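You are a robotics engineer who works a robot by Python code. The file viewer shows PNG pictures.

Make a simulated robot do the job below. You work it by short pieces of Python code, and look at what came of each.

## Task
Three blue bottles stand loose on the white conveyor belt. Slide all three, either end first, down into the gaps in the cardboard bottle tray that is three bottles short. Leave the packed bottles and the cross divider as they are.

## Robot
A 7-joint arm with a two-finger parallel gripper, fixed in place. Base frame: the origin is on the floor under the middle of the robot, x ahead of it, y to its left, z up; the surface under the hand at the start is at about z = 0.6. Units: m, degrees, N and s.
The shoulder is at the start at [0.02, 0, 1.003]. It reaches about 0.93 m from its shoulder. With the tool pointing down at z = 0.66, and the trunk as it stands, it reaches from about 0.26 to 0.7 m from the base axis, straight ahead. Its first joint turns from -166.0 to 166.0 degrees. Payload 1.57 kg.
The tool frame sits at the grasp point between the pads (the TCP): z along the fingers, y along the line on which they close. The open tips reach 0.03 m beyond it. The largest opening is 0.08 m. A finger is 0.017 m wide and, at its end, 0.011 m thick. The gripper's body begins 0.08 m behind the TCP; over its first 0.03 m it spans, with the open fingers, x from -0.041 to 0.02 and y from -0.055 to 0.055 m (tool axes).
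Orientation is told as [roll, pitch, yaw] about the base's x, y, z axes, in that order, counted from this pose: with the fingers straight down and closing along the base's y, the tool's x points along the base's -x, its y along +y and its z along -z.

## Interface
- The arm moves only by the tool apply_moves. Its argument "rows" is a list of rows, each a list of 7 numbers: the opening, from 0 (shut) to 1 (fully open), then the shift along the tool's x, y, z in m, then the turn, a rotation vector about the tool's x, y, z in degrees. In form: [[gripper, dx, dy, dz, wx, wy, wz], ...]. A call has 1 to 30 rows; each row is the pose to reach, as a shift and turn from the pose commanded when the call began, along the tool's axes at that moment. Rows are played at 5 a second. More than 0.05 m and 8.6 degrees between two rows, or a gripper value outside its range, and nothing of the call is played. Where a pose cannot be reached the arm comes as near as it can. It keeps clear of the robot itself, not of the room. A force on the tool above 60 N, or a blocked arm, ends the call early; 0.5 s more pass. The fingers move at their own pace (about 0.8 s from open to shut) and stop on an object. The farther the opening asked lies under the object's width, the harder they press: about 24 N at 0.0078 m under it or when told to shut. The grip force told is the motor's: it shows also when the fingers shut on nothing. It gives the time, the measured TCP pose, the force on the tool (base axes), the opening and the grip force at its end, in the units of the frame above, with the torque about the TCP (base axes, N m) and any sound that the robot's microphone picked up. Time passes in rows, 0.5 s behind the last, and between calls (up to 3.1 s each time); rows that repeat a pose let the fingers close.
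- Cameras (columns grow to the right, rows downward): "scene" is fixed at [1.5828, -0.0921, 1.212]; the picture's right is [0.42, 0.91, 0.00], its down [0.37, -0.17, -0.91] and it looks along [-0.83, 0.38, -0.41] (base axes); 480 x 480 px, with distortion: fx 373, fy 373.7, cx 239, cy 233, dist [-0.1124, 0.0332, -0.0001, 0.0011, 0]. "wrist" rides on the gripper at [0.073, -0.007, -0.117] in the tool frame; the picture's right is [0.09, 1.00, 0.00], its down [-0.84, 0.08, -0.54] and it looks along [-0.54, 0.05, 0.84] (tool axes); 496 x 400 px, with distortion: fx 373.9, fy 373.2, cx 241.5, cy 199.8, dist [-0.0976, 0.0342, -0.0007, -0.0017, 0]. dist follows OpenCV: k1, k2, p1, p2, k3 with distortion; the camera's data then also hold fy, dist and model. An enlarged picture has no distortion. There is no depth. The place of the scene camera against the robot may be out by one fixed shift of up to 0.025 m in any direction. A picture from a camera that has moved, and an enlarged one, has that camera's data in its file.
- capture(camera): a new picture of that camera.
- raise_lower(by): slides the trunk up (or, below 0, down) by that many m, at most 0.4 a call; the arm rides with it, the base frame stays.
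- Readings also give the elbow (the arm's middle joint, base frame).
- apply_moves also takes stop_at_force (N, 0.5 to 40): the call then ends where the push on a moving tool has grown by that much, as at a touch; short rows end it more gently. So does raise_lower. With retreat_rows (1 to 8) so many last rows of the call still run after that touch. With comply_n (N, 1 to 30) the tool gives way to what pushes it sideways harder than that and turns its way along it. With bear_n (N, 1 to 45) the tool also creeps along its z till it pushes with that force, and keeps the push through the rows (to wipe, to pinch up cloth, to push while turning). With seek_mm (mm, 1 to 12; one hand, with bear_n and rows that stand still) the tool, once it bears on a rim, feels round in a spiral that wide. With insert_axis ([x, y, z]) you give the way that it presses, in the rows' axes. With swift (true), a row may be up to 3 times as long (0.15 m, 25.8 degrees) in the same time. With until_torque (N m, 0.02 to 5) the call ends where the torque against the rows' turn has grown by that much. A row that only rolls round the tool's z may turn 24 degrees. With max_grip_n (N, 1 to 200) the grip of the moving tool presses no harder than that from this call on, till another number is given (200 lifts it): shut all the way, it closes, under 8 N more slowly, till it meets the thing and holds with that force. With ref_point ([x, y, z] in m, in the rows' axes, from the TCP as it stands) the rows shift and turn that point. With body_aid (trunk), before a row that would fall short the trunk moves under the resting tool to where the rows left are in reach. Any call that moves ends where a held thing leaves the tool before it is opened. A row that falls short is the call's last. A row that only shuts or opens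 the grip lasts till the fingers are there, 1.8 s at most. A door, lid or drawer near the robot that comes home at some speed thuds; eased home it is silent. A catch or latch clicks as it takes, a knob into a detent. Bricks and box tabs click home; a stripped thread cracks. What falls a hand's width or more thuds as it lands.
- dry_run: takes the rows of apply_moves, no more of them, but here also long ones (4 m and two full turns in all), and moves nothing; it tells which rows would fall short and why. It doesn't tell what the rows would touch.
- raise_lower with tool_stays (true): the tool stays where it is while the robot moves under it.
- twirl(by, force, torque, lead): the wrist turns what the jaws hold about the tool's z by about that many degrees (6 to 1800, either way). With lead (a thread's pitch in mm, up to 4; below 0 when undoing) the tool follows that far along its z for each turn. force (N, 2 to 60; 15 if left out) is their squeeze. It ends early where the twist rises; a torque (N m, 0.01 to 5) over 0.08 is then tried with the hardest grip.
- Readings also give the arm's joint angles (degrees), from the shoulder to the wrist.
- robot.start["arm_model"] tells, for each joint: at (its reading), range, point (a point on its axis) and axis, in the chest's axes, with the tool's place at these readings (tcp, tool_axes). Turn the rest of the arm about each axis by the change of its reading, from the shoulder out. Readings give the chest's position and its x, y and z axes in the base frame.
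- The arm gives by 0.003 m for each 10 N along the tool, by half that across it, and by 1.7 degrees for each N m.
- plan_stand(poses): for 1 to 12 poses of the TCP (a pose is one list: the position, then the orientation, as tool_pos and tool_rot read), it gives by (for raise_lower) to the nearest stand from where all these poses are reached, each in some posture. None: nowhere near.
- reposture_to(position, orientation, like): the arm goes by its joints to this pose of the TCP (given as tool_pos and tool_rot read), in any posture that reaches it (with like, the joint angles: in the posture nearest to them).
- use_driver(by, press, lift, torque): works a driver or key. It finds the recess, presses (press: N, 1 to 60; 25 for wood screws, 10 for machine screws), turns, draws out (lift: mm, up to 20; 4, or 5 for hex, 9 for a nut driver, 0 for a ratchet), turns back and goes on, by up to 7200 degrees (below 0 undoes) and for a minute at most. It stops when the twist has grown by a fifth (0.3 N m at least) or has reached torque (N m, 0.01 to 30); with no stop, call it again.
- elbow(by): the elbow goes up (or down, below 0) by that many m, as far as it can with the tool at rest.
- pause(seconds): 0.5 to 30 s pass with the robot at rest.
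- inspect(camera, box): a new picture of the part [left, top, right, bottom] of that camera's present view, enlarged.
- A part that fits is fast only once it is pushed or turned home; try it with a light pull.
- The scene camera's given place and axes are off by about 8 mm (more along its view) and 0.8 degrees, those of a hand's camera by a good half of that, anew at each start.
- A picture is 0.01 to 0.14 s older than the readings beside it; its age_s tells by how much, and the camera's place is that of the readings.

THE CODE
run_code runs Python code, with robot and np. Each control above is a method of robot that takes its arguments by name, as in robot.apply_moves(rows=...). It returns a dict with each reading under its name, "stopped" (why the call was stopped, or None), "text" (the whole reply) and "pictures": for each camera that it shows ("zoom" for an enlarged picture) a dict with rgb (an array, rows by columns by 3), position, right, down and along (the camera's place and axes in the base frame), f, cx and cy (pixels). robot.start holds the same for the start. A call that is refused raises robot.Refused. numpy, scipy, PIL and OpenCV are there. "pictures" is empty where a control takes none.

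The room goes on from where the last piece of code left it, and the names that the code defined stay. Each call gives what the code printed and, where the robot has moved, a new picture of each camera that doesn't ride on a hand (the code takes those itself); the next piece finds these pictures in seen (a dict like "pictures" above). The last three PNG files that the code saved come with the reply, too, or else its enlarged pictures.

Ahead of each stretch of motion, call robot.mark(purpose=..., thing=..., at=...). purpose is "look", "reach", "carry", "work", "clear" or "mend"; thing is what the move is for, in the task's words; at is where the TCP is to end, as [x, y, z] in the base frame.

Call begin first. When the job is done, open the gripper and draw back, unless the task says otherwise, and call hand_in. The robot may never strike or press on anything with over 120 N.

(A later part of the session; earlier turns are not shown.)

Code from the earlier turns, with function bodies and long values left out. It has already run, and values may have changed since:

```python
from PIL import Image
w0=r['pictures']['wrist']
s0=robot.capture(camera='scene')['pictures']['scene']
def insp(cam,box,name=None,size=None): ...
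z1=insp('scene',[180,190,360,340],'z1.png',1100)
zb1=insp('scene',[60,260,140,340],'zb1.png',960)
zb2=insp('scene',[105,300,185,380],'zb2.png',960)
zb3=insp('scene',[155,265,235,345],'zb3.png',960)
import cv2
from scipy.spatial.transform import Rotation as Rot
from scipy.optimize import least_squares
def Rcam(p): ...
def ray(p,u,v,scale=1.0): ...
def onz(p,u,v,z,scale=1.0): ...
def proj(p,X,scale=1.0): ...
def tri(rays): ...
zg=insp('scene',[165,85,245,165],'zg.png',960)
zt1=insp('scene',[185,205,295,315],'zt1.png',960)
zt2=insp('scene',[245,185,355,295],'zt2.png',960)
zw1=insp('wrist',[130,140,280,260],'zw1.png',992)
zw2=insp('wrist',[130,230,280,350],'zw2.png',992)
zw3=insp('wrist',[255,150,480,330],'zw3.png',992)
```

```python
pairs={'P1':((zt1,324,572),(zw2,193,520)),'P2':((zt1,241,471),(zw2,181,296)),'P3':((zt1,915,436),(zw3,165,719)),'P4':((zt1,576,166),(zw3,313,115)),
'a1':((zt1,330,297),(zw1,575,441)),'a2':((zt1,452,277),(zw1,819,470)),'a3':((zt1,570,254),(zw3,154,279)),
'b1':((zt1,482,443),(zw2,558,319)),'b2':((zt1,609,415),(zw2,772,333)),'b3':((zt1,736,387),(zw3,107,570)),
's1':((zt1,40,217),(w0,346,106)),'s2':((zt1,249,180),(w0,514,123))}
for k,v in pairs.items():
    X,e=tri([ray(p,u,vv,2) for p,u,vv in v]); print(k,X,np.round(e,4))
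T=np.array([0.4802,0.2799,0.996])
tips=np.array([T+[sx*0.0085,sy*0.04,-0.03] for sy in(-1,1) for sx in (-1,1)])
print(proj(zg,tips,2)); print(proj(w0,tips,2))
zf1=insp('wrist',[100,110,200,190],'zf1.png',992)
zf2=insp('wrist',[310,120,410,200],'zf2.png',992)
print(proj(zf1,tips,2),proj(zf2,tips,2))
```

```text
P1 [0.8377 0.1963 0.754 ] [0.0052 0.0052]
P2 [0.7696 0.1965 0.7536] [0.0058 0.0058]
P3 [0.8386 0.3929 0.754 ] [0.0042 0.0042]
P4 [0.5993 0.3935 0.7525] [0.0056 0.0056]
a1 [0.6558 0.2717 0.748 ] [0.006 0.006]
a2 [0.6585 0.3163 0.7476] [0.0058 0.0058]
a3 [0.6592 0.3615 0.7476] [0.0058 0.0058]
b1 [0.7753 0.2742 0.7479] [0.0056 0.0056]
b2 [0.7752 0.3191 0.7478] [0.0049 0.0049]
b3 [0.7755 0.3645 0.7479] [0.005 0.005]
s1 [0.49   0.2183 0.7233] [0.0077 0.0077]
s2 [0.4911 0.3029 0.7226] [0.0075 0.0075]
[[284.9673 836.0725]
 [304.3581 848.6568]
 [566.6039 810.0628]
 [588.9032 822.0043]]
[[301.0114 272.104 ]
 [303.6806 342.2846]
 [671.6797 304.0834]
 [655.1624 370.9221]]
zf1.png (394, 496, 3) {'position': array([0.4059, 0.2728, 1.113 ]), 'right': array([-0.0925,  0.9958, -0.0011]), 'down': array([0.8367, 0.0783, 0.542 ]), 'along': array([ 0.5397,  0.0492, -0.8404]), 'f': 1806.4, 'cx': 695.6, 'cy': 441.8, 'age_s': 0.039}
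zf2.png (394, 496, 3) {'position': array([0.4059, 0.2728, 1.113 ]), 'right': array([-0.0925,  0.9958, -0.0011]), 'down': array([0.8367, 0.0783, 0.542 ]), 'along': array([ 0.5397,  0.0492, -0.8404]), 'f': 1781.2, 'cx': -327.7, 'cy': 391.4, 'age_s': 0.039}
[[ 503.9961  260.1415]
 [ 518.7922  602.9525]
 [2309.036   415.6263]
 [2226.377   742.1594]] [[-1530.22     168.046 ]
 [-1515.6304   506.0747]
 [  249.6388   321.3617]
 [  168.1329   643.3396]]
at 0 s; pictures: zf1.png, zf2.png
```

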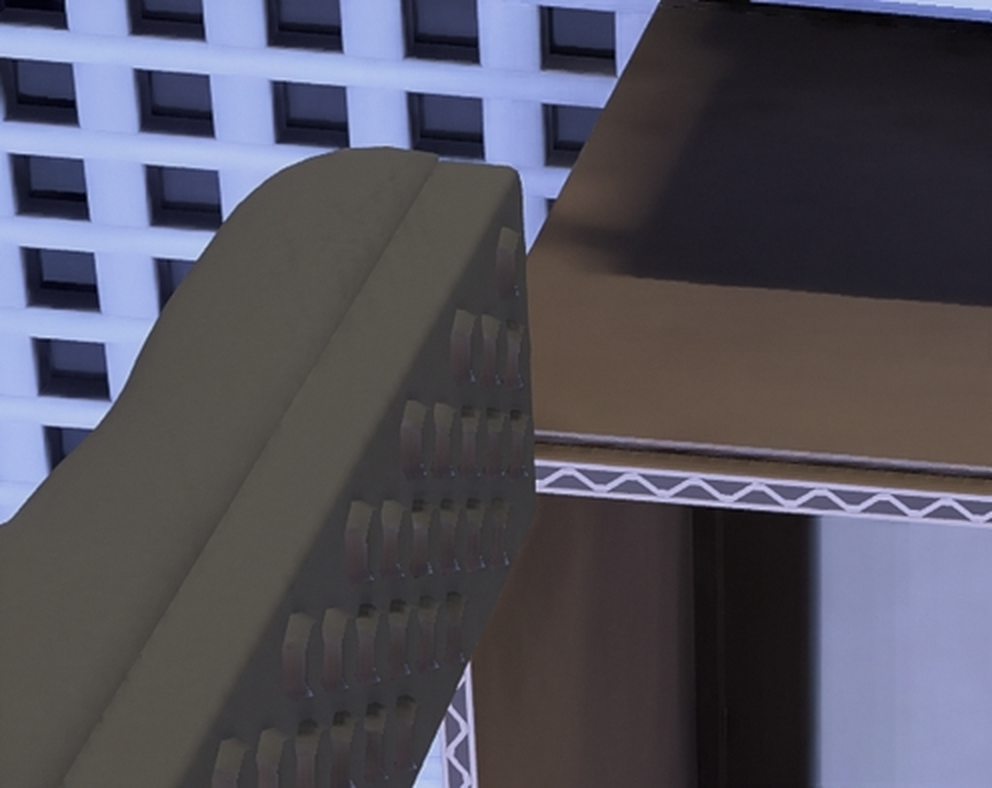

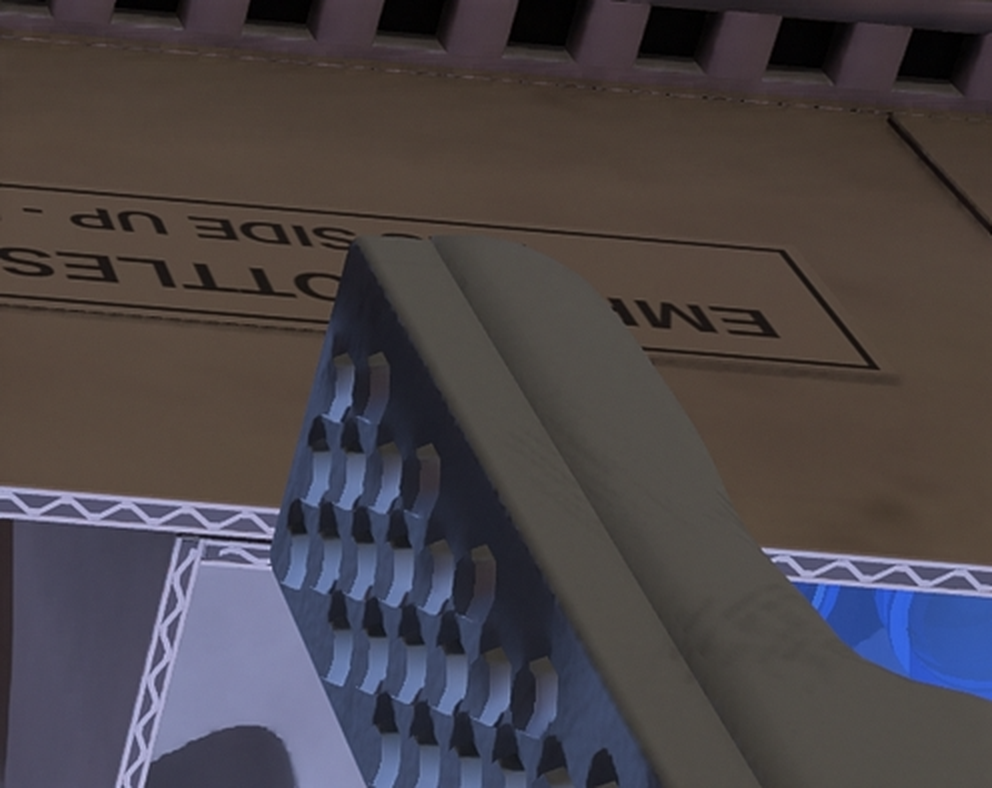

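```python
R0=np.diag([-1.,1,-1])
def Rtool(rpy): return Rot.from_euler('xyz',rpy,degrees=True).as_matrix()@R0
def rpy_of(R): return Rot.from_matrix(R@R0).as_euler('xyz',degrees=True)
Rt0=Rtool([0,0,-0.2])
Rc_t=Rcam(w0)@Rt0   # rows: cam axes in tool frame
pc_t=Rt0.T@(w0['position']-T)
print(Rc_t,pc_t)
def is_scene(p): return abs(p['position'][0]-1.5828)<1e-3
def corr(p,par):
    q=dict(p); R=Rcam(p)
    if is_scene(p):
        q['position']=p['position']+par[0:3]; R=Rot.from_rotvec(par[3:6]).as_matrix()@R
    else:
        q['position']=p['position']+R.T@par[6:9]; R=Rot.from_rotvec(par[9:12]).as_matrix()@R
    q['right'],q['down'],q['along']=R; return q
obs={k:[(p,u,v_,2) for p,u,v_ in v] for k,v in pairs.items()}
obs['P4'][1]=(zf2,189,550,2)
obs['Q0']=[(zb3,457,126,2),(zf1,662,0,2)]
tipobs=[(zf1,T,Rt0,(1,-1),520,168),(zf1,T,Rt0,(-1,-1),536,515),(zf2,T,Rt0,(1,1),353,237),(zf2,T,Rt0,(-1,1),270,565),
 (zg,T,Rt0,(-1,-1),353,838),(zg,T,Rt0,(-1,1),635,808),(zg,T,Rt0,(1,1),615,800)]
planes=[['P1','P2','P3','P4'],['a1','a2','a3','b1','b2','b3'],['s1','s2']]
def bundle(verbose=True):
    names=list(obs)
    X0=np.array([tri([ray(p,u,v,s) for p,u,v,s in obs[k]])[0] for k in names])
    def res(x):
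        par=x[:14]; X=dict(zip(names,x[14:].reshape(-1,3))); r=[]
        cache={}
        def C(p):
            if id(p) not in cache: cache[id(p)]=corr(p,par)
            return cache[id(p)]
        for k in names:
            for p,u,v,s in obs[k]:
                r+=list((proj(C(p),X[k],s)[0]-[u,v])/(p['f']*s)/(0.0007 if is_scene(p) else 0.0015))
        for p,Tt,Rt,(sx,sy),u,v in tipobs:
            Xt=Tt+Rt@np.array([sx*0.0085,sy*(0.04+par[12]),0.03+par[13]])
            r+=list((proj(C(p),Xt,2)[0]-[u,v])/(p['f']*2)/(0.0008 if is_scene(p) else 0.003))
        for pl in planes:
            z=np.array([X[k][2] for k in pl]); r+=list((z-z.mean())/0.0007)
        r+=list(par[0:3]/0.014)+list(par[3:6]/0.01)+list(par[6:9]/0.0035)+list(par[9:12]/0.006)+[par[12]/0.001,par[13]/0.001]
        return np.array(r)
    s=least_squares(res,np.r_[np.zeros(14),X0.ravel()],x_scale=0.01)
    cov=np.linalg.inv(s.jac.T@s.jac); sd=np.sqrt(np.diag(cov))
    X=dict(zip(names,s.x[14:].reshape(-1,3)))
    if verbose:
        print('cost',s.cost,'\npar',s.x[:14],'\nsd',sd[:14])
        for i,k in enumerate(names): print(k,X[k],sd[14+3*i:17+3*i])
    return s.x[:14],X
par,XX=bundle()
zb=XX['Q0'][2]
for nm,p,e1,e2,nk in [('B1',zb1,(432,745),(558,631),(395,186)),('B2',zb2,(437,816),(590,648),(431,165)),('B3',zb3,(350,702),(552,752),(410,193))]:
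    c=corr(p,par)
    for z in (0.6,):
        a=onz(c,*e1,z+0.003,2);b=onz(c,*e2,z+0.003,2)
        print(nm,(a+b)/2,np.degrees(np.arctan2(*(b-a)[[1,0]])),np.linalg.norm(b-a),[onz(c,*nk,h,2) for h in (0.74,0.75)])
```

```text
[[ 0.096   0.9954  0.0011]
 [-0.8365  0.0812 -0.542 ]
 [-0.5396  0.0511  0.8404]] [ 0.0743 -0.0074 -0.117 ]
cost 5.922728757239296 
par [ 0.0112 -0.0083  0.0049  0.0044  0.0083 -0.0041 -0.0023  0.0032  0.0055
  0.0001  0.0026 -0.0027  0.0005 -0.0002] 
sd [0.0111 0.0061 0.0056 0.0043 0.0043 0.0038 0.0007 0.0009 0.0018 0.0044
 0.0041 0.0035 0.0004 0.001 ]
P1 [0.841  0.188  0.7513] [0.0041 0.002  0.0027]
P2 [0.773  0.1879 0.7511] [0.0034 0.0018 0.0027]
P3 [0.8408 0.3849 0.7515] [0.0039 0.0021 0.0027]
P4 [0.6019 0.3846 0.7512] [0.0018 0.0015 0.0026]
a1 [0.6588 0.2631 0.7457] [0.0023 0.0012 0.0026]
a2 [0.6613 0.3077 0.7457] [0.0023 0.0013 0.0026]
a3 [0.6618 0.3528 0.7458] [0.0023 0.0014 0.0026]
b1 [0.778  0.2659 0.7456] [0.0034 0.0016 0.0027]
b2 [0.7776 0.3109 0.7456] [0.0034 0.0016 0.0027]
b3 [0.7777 0.3562 0.7457] [0.0033 0.0017 0.0027]
s1 [0.4936 0.2087 0.7201] [0.0014 0.0012 0.0028]
s2 [0.4946 0.2935 0.7202] [0.0013 0.001  0.0028]
Q0 [0.5948 0.1812 0.6059] [0.0022 0.0018 0.0039]
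B1 [ 0.7048 -0.1158  0.603 ] 136.64024073448053 0.04547719112412216 [array([ 0.705, -0.116,  0.74 ]), array([ 0.7236, -0.1157,  0.75  ])]
B2 [ 0.918  -0.0321  0.603 ] 131.99835215381324 0.049460220850202324 [array([ 0.919 , -0.0328,  0.74  ]), array([ 0.9332, -0.0342,  0.75  ])]
B3 [0.8346 0.1027 0.603 ] 45.0717908814578 0.049501632956521276 [array([0.8356, 0.1022, 0.74  ]), array([0.8515, 0.0979, 0.75  ])]
at 0 s; pictures: none, as the robot has not moved
```

```python
from scipy.interpolate import PchipInterpolator
sil={'B1':(zb1,[(318,290),(305,325),(302,370),(304,430),(314,490),(333,560),(352,630),(371,700),(384,752),(400,773),(430,779),(480,763),(540,720),(582,668),(595,625),(592,590),(598,545),(613,480),(622,420),(618,340),(606,270),(592,222),(570,203),(535,197),(495,200)]),
'B2':(zb2,[(335,282),(318,322),(311,380),(310,450),(320,520),(338,600),(358,690),(374,765),(383,825),(398,849),(430,857),(480,845),(550,795),(605,725),(628,660),(628,600),(640,540),(660,470),(671,410),(668,300),(659,220),(647,178),(625,158),(590,154),(540,160)]),
'B3':(zb3,[(305,258),(280,282),(267,325),(265,380),(274,460),(289,550),(301,640),(310,710),(325,745),(380,770),(450,784),(520,787),(570,778),(589,750),(592,715),(606,690),(640,664),(668,632),(680,570),(684,490),(680,425),(664,385),(620,345),(565,298),(510,257)])}
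zk=np.array([0.002,0.012,0.025,0.045,0.065,0.085,0.100,0.112,0.121])
zs=np.linspace(zk[0],zk[-1],48); ang=np.linspace(0,2*np.pi,48,endpoint=False)
def sections(m,zz=zs):
    n=len(zk); xl=PchipInterpolator(zk,m[:n])(zz); xr=PchipInterpolator(zk,m[n:2*n])(zz); t=PchipInterpolator(zk,m[2*n:3*n])(zz); e=2/m[3*n]
    c=np.sign(np.cos(ang))*abs(np.cos(ang))**e; s=np.sign(np.sin(ang))*abs(np.sin(ang))**e
    return np.stack([((xr-xl)/2)[:,None]+((xr+xl)/2)[:,None]*c, t[:,None]*s, zz[:,None]+0*c],-1)
def place(P,xy,yaw,z0,flip=False,H=0.14):
    P=P.copy()
    if flip: P[...,2]=H-P[...,2]
    return P@Rot.from_euler('z',yaw,degrees=True).as_matrix().T+np.array([xy[0],xy[1],z0])
def sdist(polys,pts):
    A=polys; B=np.roll(polys,-1,1); d=B-A
    w=pts[:,None,None,:]-A[None]; t=np.clip((w*d).sum(-1)/((d*d).sum(-1)+1e-12),0,1)
    dist=np.linalg.norm(w-t[...,None]*d,axis=-1).min(-1)
    cr=d[None,...,0]*w[...,1]-d[None,...,1]*w[...,0]
    ins=(cr>=0).all(-1)|(cr<=0).all(-1)
    return np.where(ins,-dist,dist).min(-1)
B={'B1':(np.array([0.7048,-0.1158]),136.6),'B2':(np.array([0.918,-0.0321]),132.0),'B3':(np.array([0.8346,0.1027]),45.1)}
m0=np.r_[[.033,.034,.035,.037,.038,.038,.036,.028,.017],[.033,.035,.042,.06,.065,.065,.058,.04,.017],[.016,.017,.018,.02,.021,.021,.02,.019,.016],2.1]
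cs={k:corr(v[0],par) for k,v in sil.items()}
def res(m):
    S=sections(m); r=[]
    for k,(p,pts) in sil.items():
        uv=proj(cs[k],place(S,*B[k],0.6).reshape(-1,3),2).reshape(len(zs),-1,2)
        r+=list(sdist(uv,np.array(pts,float))/2)
    r+=list((m[:-1]-m0[:-1])/0.008)+[(m[-1]-2.1)/0.3]
    r+=list(np.diff(m[18:26],2)/0.0015)+list(np.diff(m[0:7],2)/0.002)
    return np.array(r)
s=least_squares(res,m0,x_scale=np.r_[np.ones(27)*0.002,0.1],max_nfev=25); mB=s.x
print(s.cost);print(zk);print(mB[:9]);print(mB[9:18]);print(mB[18:27],mB[27])
ims=[]
for k,(p,pts) in sil.items():
    im=cv2.resize(p['rgb'],None,fx=2,fy=2,interpolation=cv2.INTER_CUBIC)
    uv=proj(cs[k],place(sections(mB),*B[k],0.6).reshape(-1,3),2).reshape(len(zs),-1,2)
    for q in uv[::3]: cv2.polylines(im,[q.round().astype(np.int32)],True,(255,255,0),1)
    for rr,zz in((0.0165,0.1395),(0.0185,0.125)):
        q=proj(cs[k],np.c_[B[k][0][0]+rr*np.cos(ang),B[k][0][1]+rr*np.sin(ang),0*ang+0.6+zz],2); cv2.polylines(im,[q.round().astype(np.int32)],True,(255,0,0),1)
    ims.append(im[80:880,230:730])
Image.fromarray(np.hstack(ims)).save('fit.png')
```

```text
78.3777356927596
[0.002 0.012 0.025 0.045 0.065 0.085 0.1   0.112 0.121]
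[0.0341 0.0344 0.0357 0.0369 0.0382 0.0389 0.0368 0.033  0.0132]
[0.0317 0.0333 0.0402 0.055  0.0576 0.0586 0.056  0.0416 0.0102]
[0.0168 0.0148 0.0143 0.0144 0.0151 0.0163 0.0174 0.0181 0.0203] 2.0042601473288073
at 0 s; pictures: fit.png
```

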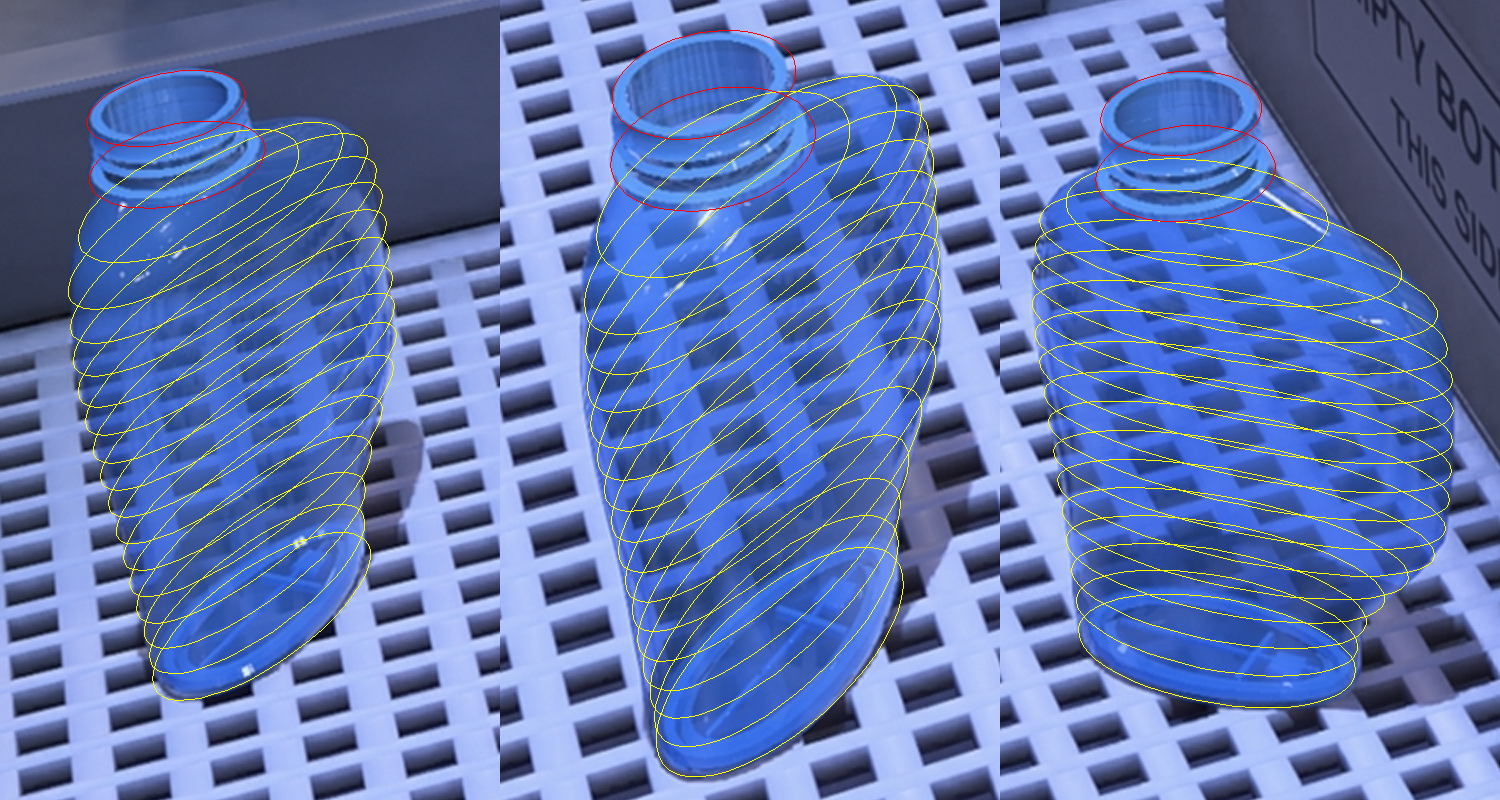

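```python
def rect(pics,z,xr,yr,res=0.00025,grid=0.02,name=None,pr=None):
    xs=np.arange(xr[0],xr[1],res); ys=np.arange(yr[0],yr[1],res)
    G=np.stack(np.meshgrid(xs,ys,indexing='ij'),-1); P=np.c_[G.reshape(-1,2),np.full(G.shape[0]*G.shape[1],z)]
    out=np.zeros(G.shape[:2]+(3,),np.uint8)
    for p in pics:
        uv=proj(corr(p,par if pr is None else pr),P).reshape(G.shape).astype(np.float32)
        im=cv2.remap(p['rgb'],uv[...,0],uv[...,1],cv2.INTER_CUBIC)
        h,w=p['rgb'].shape[:2]; ok=(uv[...,0]>1)&(uv[...,0]<w-2)&(uv[...,1]>1)&(uv[...,1]<h-2)
        out[ok]=im[ok]
    if grid:
        o2=out.copy()
        for x in np.arange(np.ceil(xr[0]/grid)*grid,xr[1],grid):
            i=int(round((x-xr[0])/res)); cv2.line(o2,(0,i),(out.shape[1],i),(255,255,0),1); cv2.putText(out,'%.2f'%x,(0,i-2),0,0.4,(255,255,0),1);cv2.putText(o2,'%.2f'%x,(0,i-2),0,0.4,(255,255,0),1)
        for y in np.arange(np.ceil(yr[0]/grid)*grid,yr[1],grid):
            j=int(round((y-yr[0])/res)); cv2.line(o2,(j,0),(j,out.shape[0]),(255,255,0),1); cv2.putText(out,'%.2f'%y,(j+2,24),0,0.4,(255,255,0),1);cv2.putText(o2,'%.2f'%y,(j+2,24),0,0.4,(255,255,0),1)
        out=cv2.addWeighted(out,0.65,o2,0.35,0)
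    if name: Image.fromarray(out).save(name)
    return out
rect([w0,zw3,zw1,zw2],0.749,(0.58,0.86),(0.16,0.46),res=0.00025,name='r1.png')
rect([s0,z1,zt1,zt2],0.749,(0.58,0.86),(0.16,0.62),res=0.00033,name='r2.png');
```

```text
at 0 s; pictures: r1.png, r2.png
```

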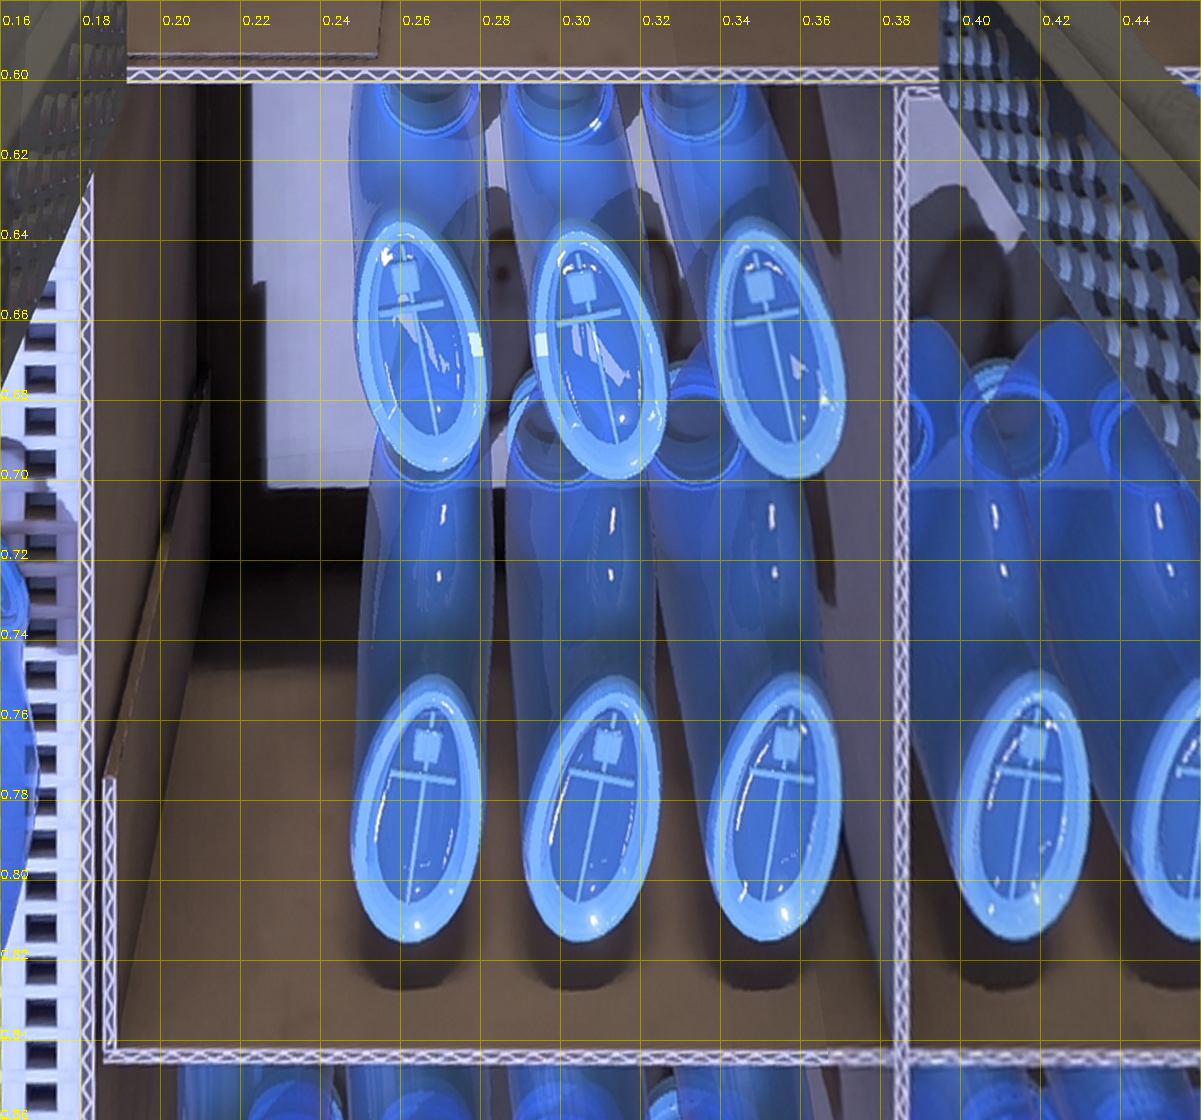

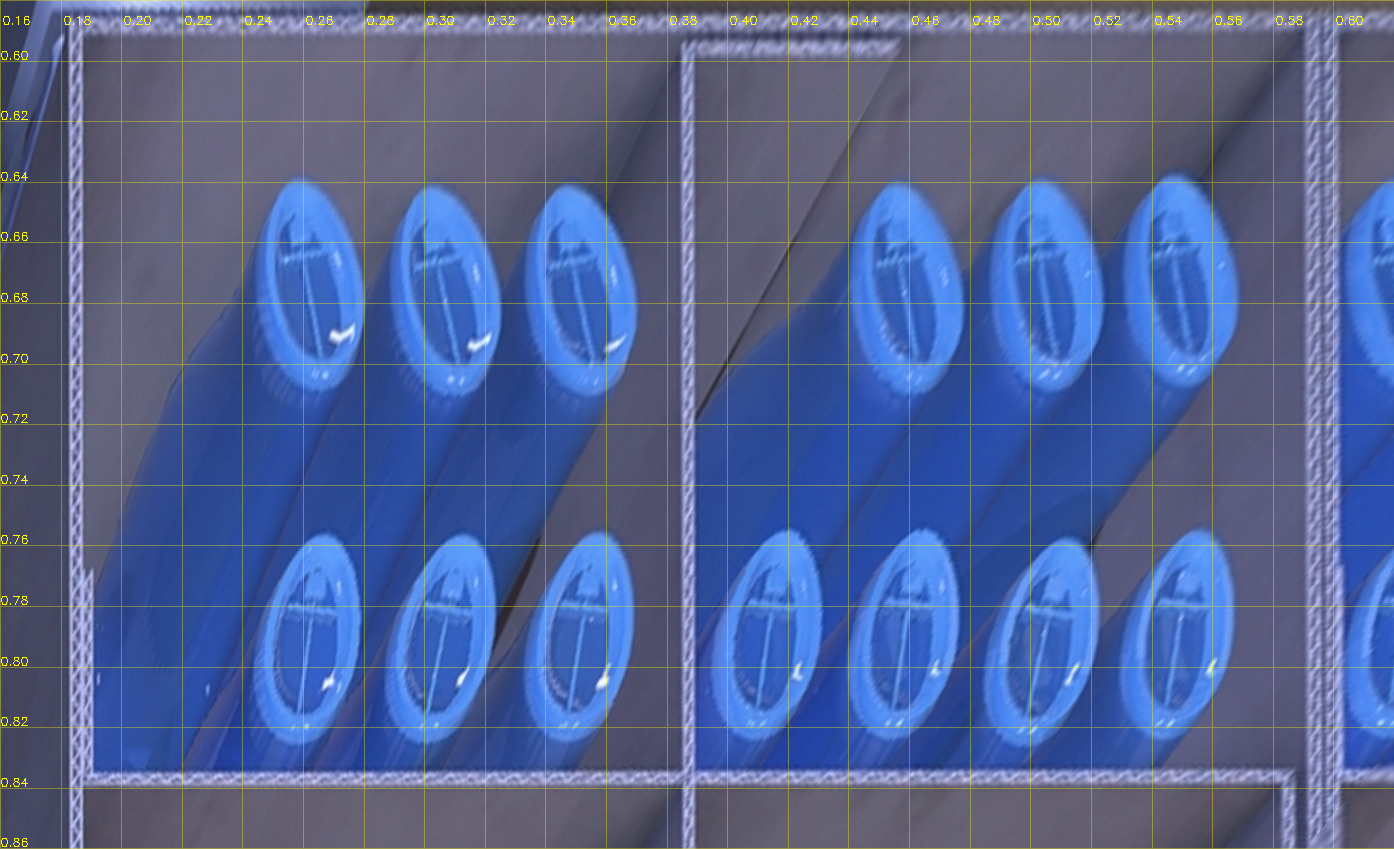

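```python
am=robot.start['arm_model']; AP=np.array(am['point']); AA=np.array(am['axis']); AA/=np.linalg.norm(AA,axis=1)[:,None]; Q0=np.array(am['at'])
def fk(q,h):
    R=np.eye(3);t=np.zeros(3);pts=[]
    for i in range(7):
        pts.append(R@AP[i]+t)
        Ri=Rot.from_rotvec(AA[i]*np.radians(q[i]-Q0[i])).as_matrix()
        t=R@(AP[i]-Ri@AP[i])+t; R=R@Ri
    o=np.array([0,0,h]); return R@np.array(am['tcp'])+t+o,R@np.array(am['tool_axes']).T,np.array(pts)+o
for j4 in (2,10,20,30,40,50):
    q=Q0.copy();q[3]=j4;_,_,p=fk(q,0);print(j4,np.linalg.norm(p[5]-p[1]))
def RR(psi,th): return Rtool([0,-th,psi])
def tcp_for(g,psi,th,d=0.02): return np.array(g)-RR(psi,th)[:,2]*d
print(RR(0,30)[:,2])
def pose(g,psi,th): return list(map(float,tcp_for(g,psi,th)))+[0,-th,psi]
for nm,ps in {'B1':[pose([.705,-.116,.735],-48,15),pose([.67,.215,.92],0,15),pose([.67,.215,.74],0,15)],
 'B3':[pose([.835,.103,.735],40,46),pose([.65,.415,.92],0,46),pose([.65,.415,.74],0,46)],
 'B2a':[pose([.918,-.032,.735],-2,56)],'B2b':[pose([.918,-.032,.735],-10,60)],'B2c':[pose([.918,-.032,.735],-20,64)],'B2d':[pose([.918,-.032,.735],-28,70)],'B2e':[pose([.918,-.032,.735],-2,52)]}.items():
    print(nm,robot.plan_stand(poses=ps)['text'])
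cS=corr(s0,par)
print('belt left',onz(cS,55,770,0.6,2.5),onz(cS,48,1150,0.6,2.5))
print('post top',[onz(cS,62,528,z,2.5) for z in (0.8,0.85,0.9)])
print('fitting',onz(corr(zt1,par),92,140,0.72,2))
for u,v in ((470,527),(400,535),(335,562),(322,600),(288,563),(272,622),(385,605)):
    o,d=ray(cS,u,v,2.5); print((u,v),[o+d*(x-o[0])/d[0] for x in (0.42,0.48)])
zl=insp('scene',[0,180,230,410],'zl.png',1100)
```

```text
2 0.7011132904191391
10 0.7033268129917292
20 0.701279362969409
30 0.6938991157797245
40 0.6812423809752266
50 0.6634057410635162
[ 0.5    0.    -0.866]
B1 by: 0.0
B3 by: None
B2a by: None
B2b by: None
B2c by: None
B2d by: None
B2e by: None
belt left [ 0.5561 -0.3284  0.6   ] [ 1.0708 -0.2998  0.6   ]
post top [array([ 0.2861, -0.2949,  0.8   ]), array([ 0.4429, -0.2716,  0.85  ]), array([ 0.5998, -0.2483,  0.9   ])]
fitting [0.4284 0.2513 0.72  ]
(470, 527) [array([0.42  , 0.2289, 0.7597]), array([0.48  , 0.212 , 0.7831])]
(400, 535) [array([0.42  , 0.1307, 0.7644]), array([0.48  , 0.1189, 0.7875])]
(335, 562) [array([0.42  , 0.0404, 0.7414]), array([0.48  , 0.0332, 0.7657])]
(322, 600) [array([0.42  , 0.0167, 0.6904]), array([0.48  , 0.0108, 0.7173])]
(288, 563) [array([ 0.42  , -0.0198,  0.7509]), array([ 0.48  , -0.0239,  0.7747])]
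(272, 622) [array([ 0.42  , -0.052 ,  0.6718]), array([ 0.48  , -0.0545,  0.6997])]
(385, 605) [array([0.42  , 0.1002, 0.6662]), array([0.48  , 0.09  , 0.6943])]
zl.png (480, 480, 3) {'position': array([ 1.5828, -0.0921,  1.212 ]), 'right': array([0.4153, 0.9097, 0.    ]), 'down': array([ 0.3703, -0.169 , -0.9134]), 'along': array([-0.8309,  0.3793, -0.407 ]), 'f': 724.5, 'cx': 497.4, 'cy': 110.1, 'age_s': 0.065}
at 0 s; pictures: scene, zl.png
```

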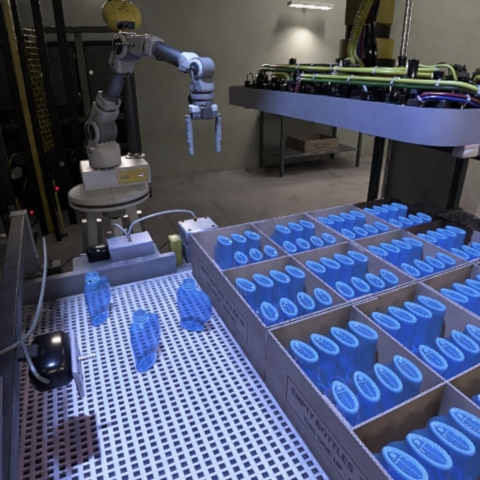

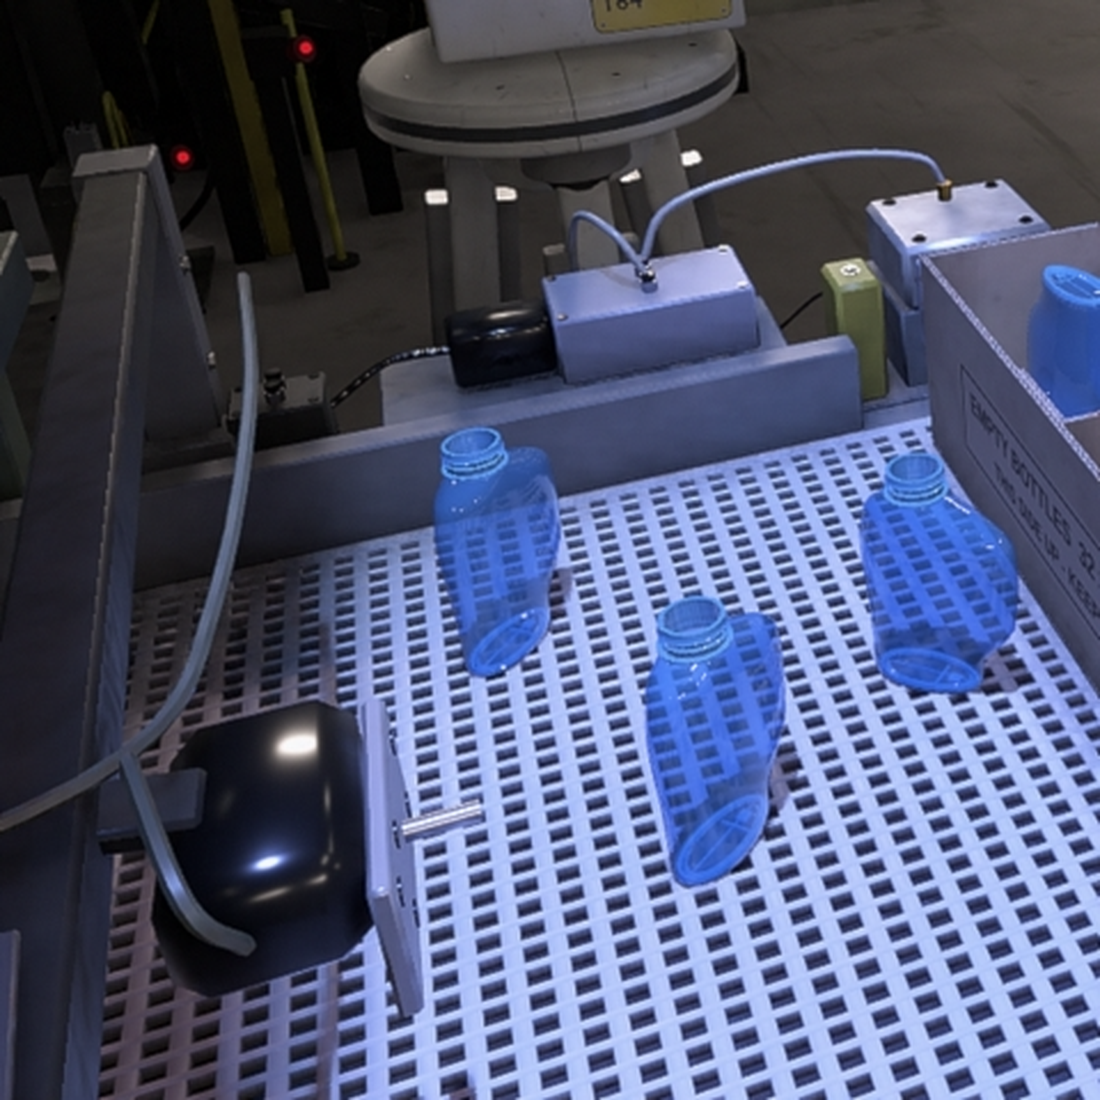

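```python
def wr(g,psi,th,d=0.02):
    w=np.array(g)-RR(psi,th)[:,2]*(0.225+d); return np.hypot(w[0]-0.02,w[1]),w[2]
for g,L in (([.835,.103,.735],[(7,35),(7,40),(7,46),(40,46),(40,52),(40,60),(25,45)]),([.65,.415,.92],[(0,46)]),([.65,.415,.74],[(0,46),(0,30)]),([.918,-.032,.735],[(-2,62),(-2,68),(-2,75),(-2,90)])):
    for psi,th in L:
        print(g,psi,th,np.round(wr(g,psi,th),4),robot.plan_stand(poses=[pose(g,psi,th)])['text'])
def row(P0,Ra,P1,Rb,gr): return [gr]+list(map(float,Ra.T@(np.array(P1)-P0)))+list(map(float,Rot.from_matrix(Ra.T@Rb).as_rotvec(degrees=True)))
for g,psi,th in (([.835,.103,.735],40,46),([.918,-.032,.735],-2,62),([.918,-.032,.735],-10,66)):
    print(robot.dry_run(rows=[row(T,Rt0,tcp_for(g,psi,th),RR(psi,th),1.0)])['text'])
```

```text
[0.835, 0.103, 0.735] 7 35 [0.681  0.9357] by: None
[0.835, 0.103, 0.735] 7 40 [0.664  0.9227] by: -0.1
[0.835, 0.103, 0.735] 7 46 [0.6452 0.9052] by: -0.1
[0.835, 0.103, 0.735] 40 46 [0.6801 0.9052] by: None
[0.835, 0.103, 0.735] 40 52 [0.6674 0.8858] by: -0.1
[0.835, 0.103, 0.735] 40 60 [0.6533 0.8575] by: -0.1
[0.835, 0.103, 0.735] 25 45 [0.6587 0.9082] by: -0.1
[0.65, 0.415, 0.92] 0 46 [0.6149 1.0902] by: 0.1
[0.65, 0.415, 0.74] 0 46 [0.6149 0.9102] by: -0.1
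[0.65, 0.415, 0.74] 0 30 [0.6556 0.9522] by: 0.0
[0.918, -0.032, 0.735] -2 62 [0.6822 0.85  ] by: None
[0.918, -0.032, 0.735] -2 68 [0.6714 0.8268] by: None
[0.918, -0.032, 0.735] -2 75 [0.6619 0.7984] by: None
[0.918, -0.032, 0.735] -2 90 [0.6536 0.735 ] by: None
every row is in reach
every row is in reach
every row is in reach
at 0 s; pictures: scene
```

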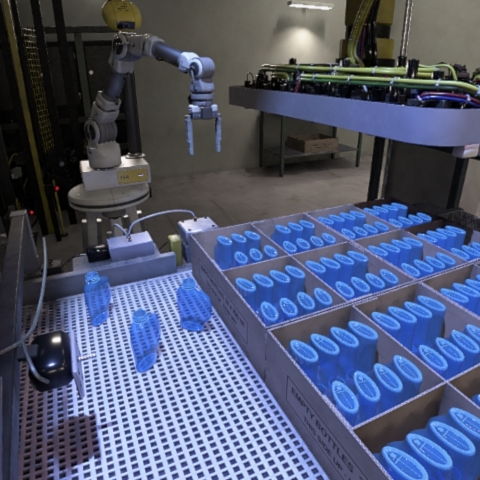

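```python
cmd={'P':T.copy(),'R':Rtool([0,0,0]),'g':1.0}
def ang_of(R):
    r=rpy_of(R); return np.array([r[2],-r[1],r[0]])
def Rof(a): return Rtool([a[2],-a[1],a[0]])
def path(wps,step=0.035,dang=6.5,ease=True,nmin=2):
    # wps: (P,psi,th,grip[,roll])
    K=[np.r_[cmd['P'],ang_of(cmd['R']),cmd['g']]]+[np.r_[w[0],w[1],w[2],(w[4] if len(w)>4 else 0.),w[3]] for w in wps]
    K=np.array(K)
    def L(a,b): return max(np.linalg.norm(a[:3]-b[:3])/step,np.degrees(Rot.from_matrix(Rof(a[3:6]).T@Rof(b[3:6])).magnitude())/dang,1e-6)
    s=np.r_[0,np.cumsum([L(a,b) for a,b in zip(K,K[1:])])]
    f=PchipInterpolator(s,K); ss=np.linspace(0,s[-1],300); D=f(ss)
    c=np.r_[0,np.cumsum([L(a,b) for a,b in zip(D,D[1:])])]
    n=max(nmin,int(np.ceil(c[-1]+(2 if ease else 0))))
    w=np.array([min(1,(i+1)/3,(n-i)/3) if ease else 1 for i in range(n)],float); u=np.cumsum(w)/w.sum()
    return f(np.interp(u*c[-1],c,ss))
def torows(D): return [row(cmd['P'],cmd['R'],d[:3],Rof(d[3:6]),float(np.clip(d[6],0,1))) for d in D]
def show(r): print({k:r[k] for k in ('t','stopped','tool_pos','tool_rot','force','torque','width','grasp_force','joint angles','elbow','chest position') if k in r}, [l for l in r['text'].split('\n') if 'sound' in l or 'heard' in l])
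def play(D,**kw):
    global last
    r=robot.apply_moves(rows=torows(D),**kw); last=r
    if r['stopped']:
        cmd.update(P=np.array(r['tool_pos']),R=Rtool(r['tool_rot']),g=D[-1][6]); print(r['text'])
    else: cmd.update(P=D[-1][:3].copy(),R=Rof(D[-1][3:6]),g=D[-1][6])
    show(r); print('cmd',cmd['P'],rpy_of(cmd['R'])); return r
def go(wps,step=0.035,dang=6.5,ease=True,nmin=2,**kw): return play(path(wps,step,dang,ease,nmin),**kw)
def save(p,name,s=2): Image.fromarray(p['rgb']).resize((p['rgb'].shape[1]*s,p['rgb'].shape[0]*s),Image.LANCZOS).save(name)
g1=np.array([.705,-.116,.735])
robot.mark(purpose='reach',thing='nearest loose blue bottle',at=list(map(float,tcp_for(g1,-48,15))))
r=go([([0.585,0.09,0.93],-22,7,0.8)])
print(list(r['pictures']))
w1=robot.capture(camera='wrist')['pictures']['wrist']; save(w1,'w1.png'); r1=r
Rm=Rtool(r['tool_rot']);print(Rcam(w1)@Rm,Rm.T@(w1['position']-r['tool_pos']))
print(Rcam(w1)@cmd['R'],cmd['R'].T@(w1['position']-cmd['P']))
```

```text
{'t': 2.5, 'stopped': None, 'tool_pos': [0.5856, 0.0894, 0.93], 'tool_rot': [0.0, -6.8, -21.8], 'force': [-0.4, -0.5, 0.6], 'torque': [0.03, 0.06, 0.02], 'width': 0.0629, 'grasp_force': 0.1, 'joint angles': [-18.6, 35.0, -12.3, 83.0, 4.2, 56.8, 28.5], 'elbow': [0.244, 0.0696, 1.2788], 'chest position': [0.0002, -0.0001, 1.0025]} []
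cmd [0.585 0.09  0.93 ] [  0.  -7. -22.]
[]
[[ 0.0931  0.9957  0.0008]
 [-0.8364  0.0786 -0.5425]
 [-0.5402  0.0498  0.8401]] [ 0.0732 -0.0069 -0.1171]
[[ 0.0965  0.9953  0.    ]
 [-0.838   0.0813 -0.5396]
 [-0.5371  0.0521  0.8419]] [ 0.072  -0.0076 -0.1172]
at 2 s; pictures: scene, w1.png
```

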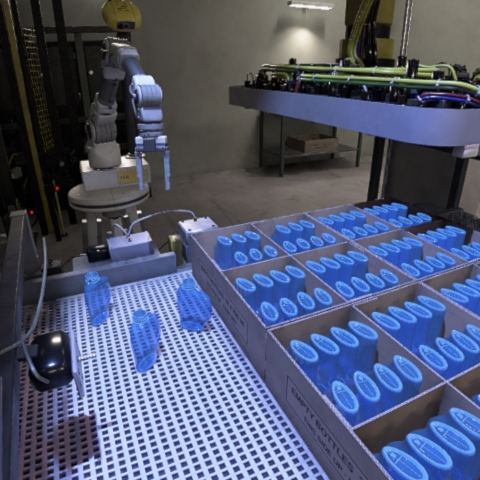

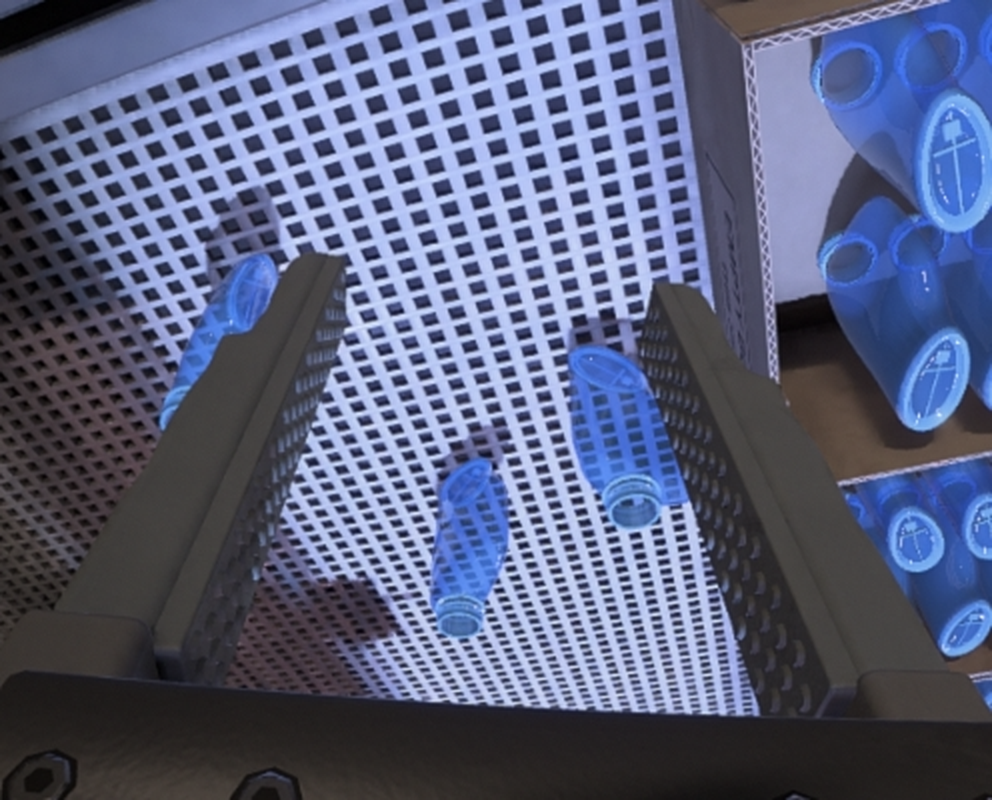

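```python
def insp(cam,box,name=None,s=2):
    p=robot.inspect(camera=cam,box=[int(b) for b in box])['pictures']['zoom']
    if name: save(p,name,s)
    return p
def sbox(X,half=40):
    u,v=proj(corr(s0,par),X)[0]; return [u-half,v-half,u+half,v+half]
y1=insp('wrist',[340,0,495,125],'y1.png')
y2=insp('wrist',[200,160,400,325],'y2.png')
y3=insp('wrist',[340,140,495,265],'y3.png')
yg=insp('scene',sbox(cmd['P']+[0,0,0.03]))
```

```text
at 2 s; pictures: y1.png, y2.png, y3.png
```

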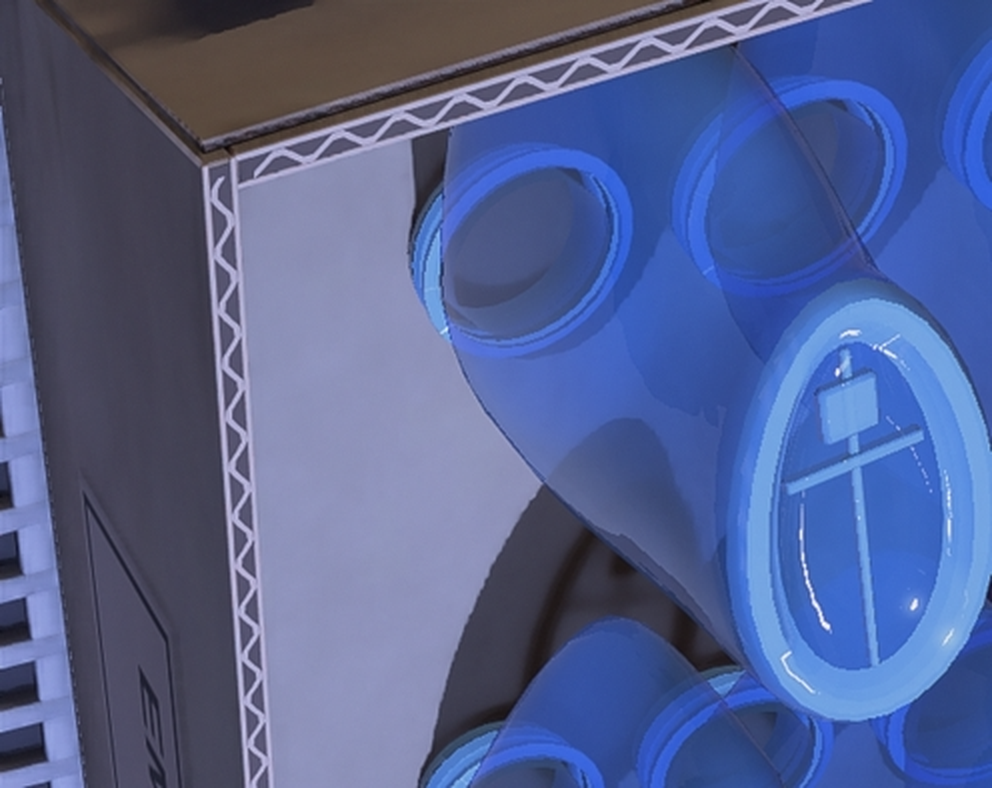

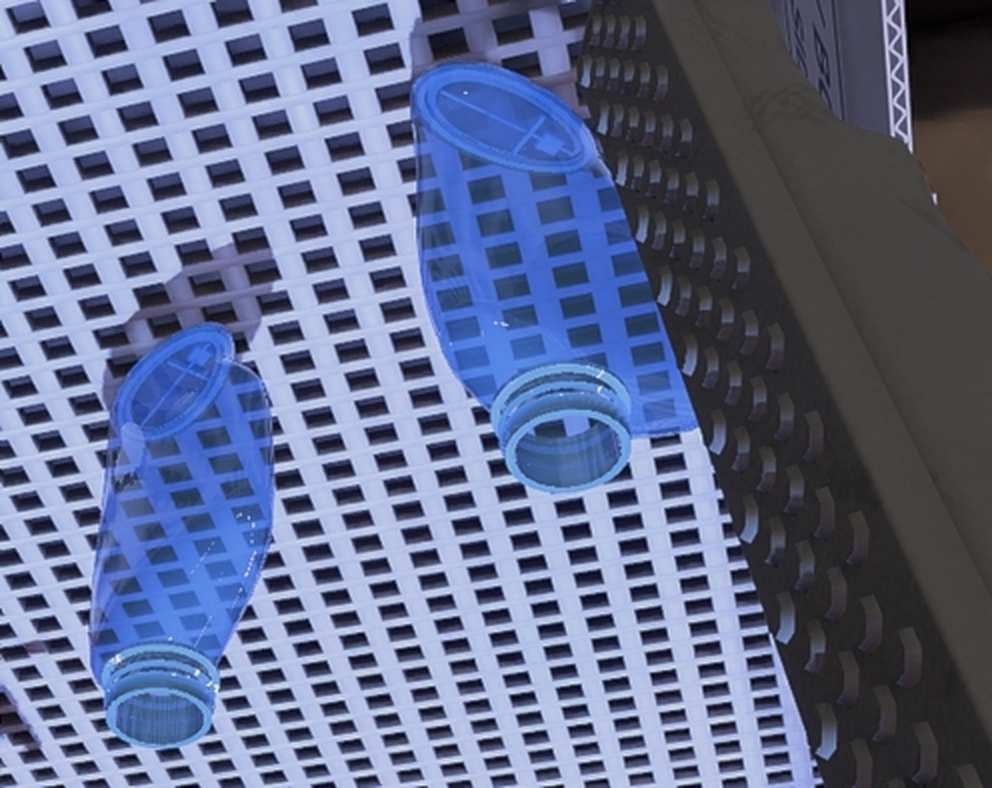

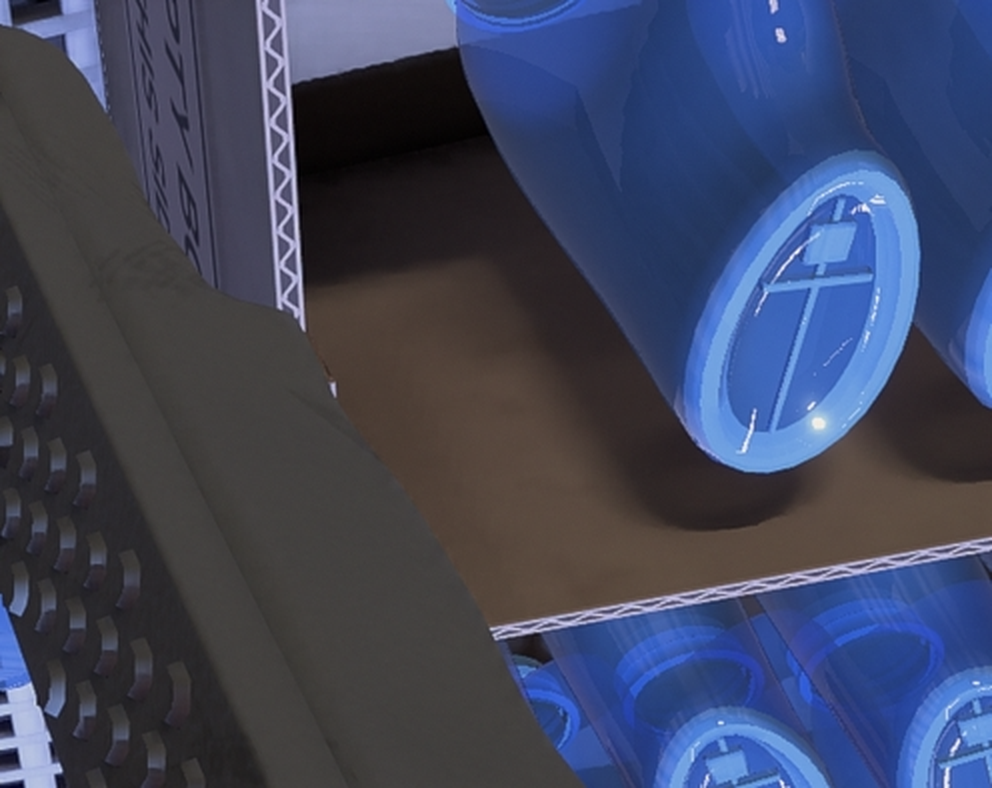

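```python
save(yg,'yg.png'); y4=insp('wrist',[60,110,200,222],'y4.png')
```

```text
at 2 s; pictures: yg.png, y4.png
```

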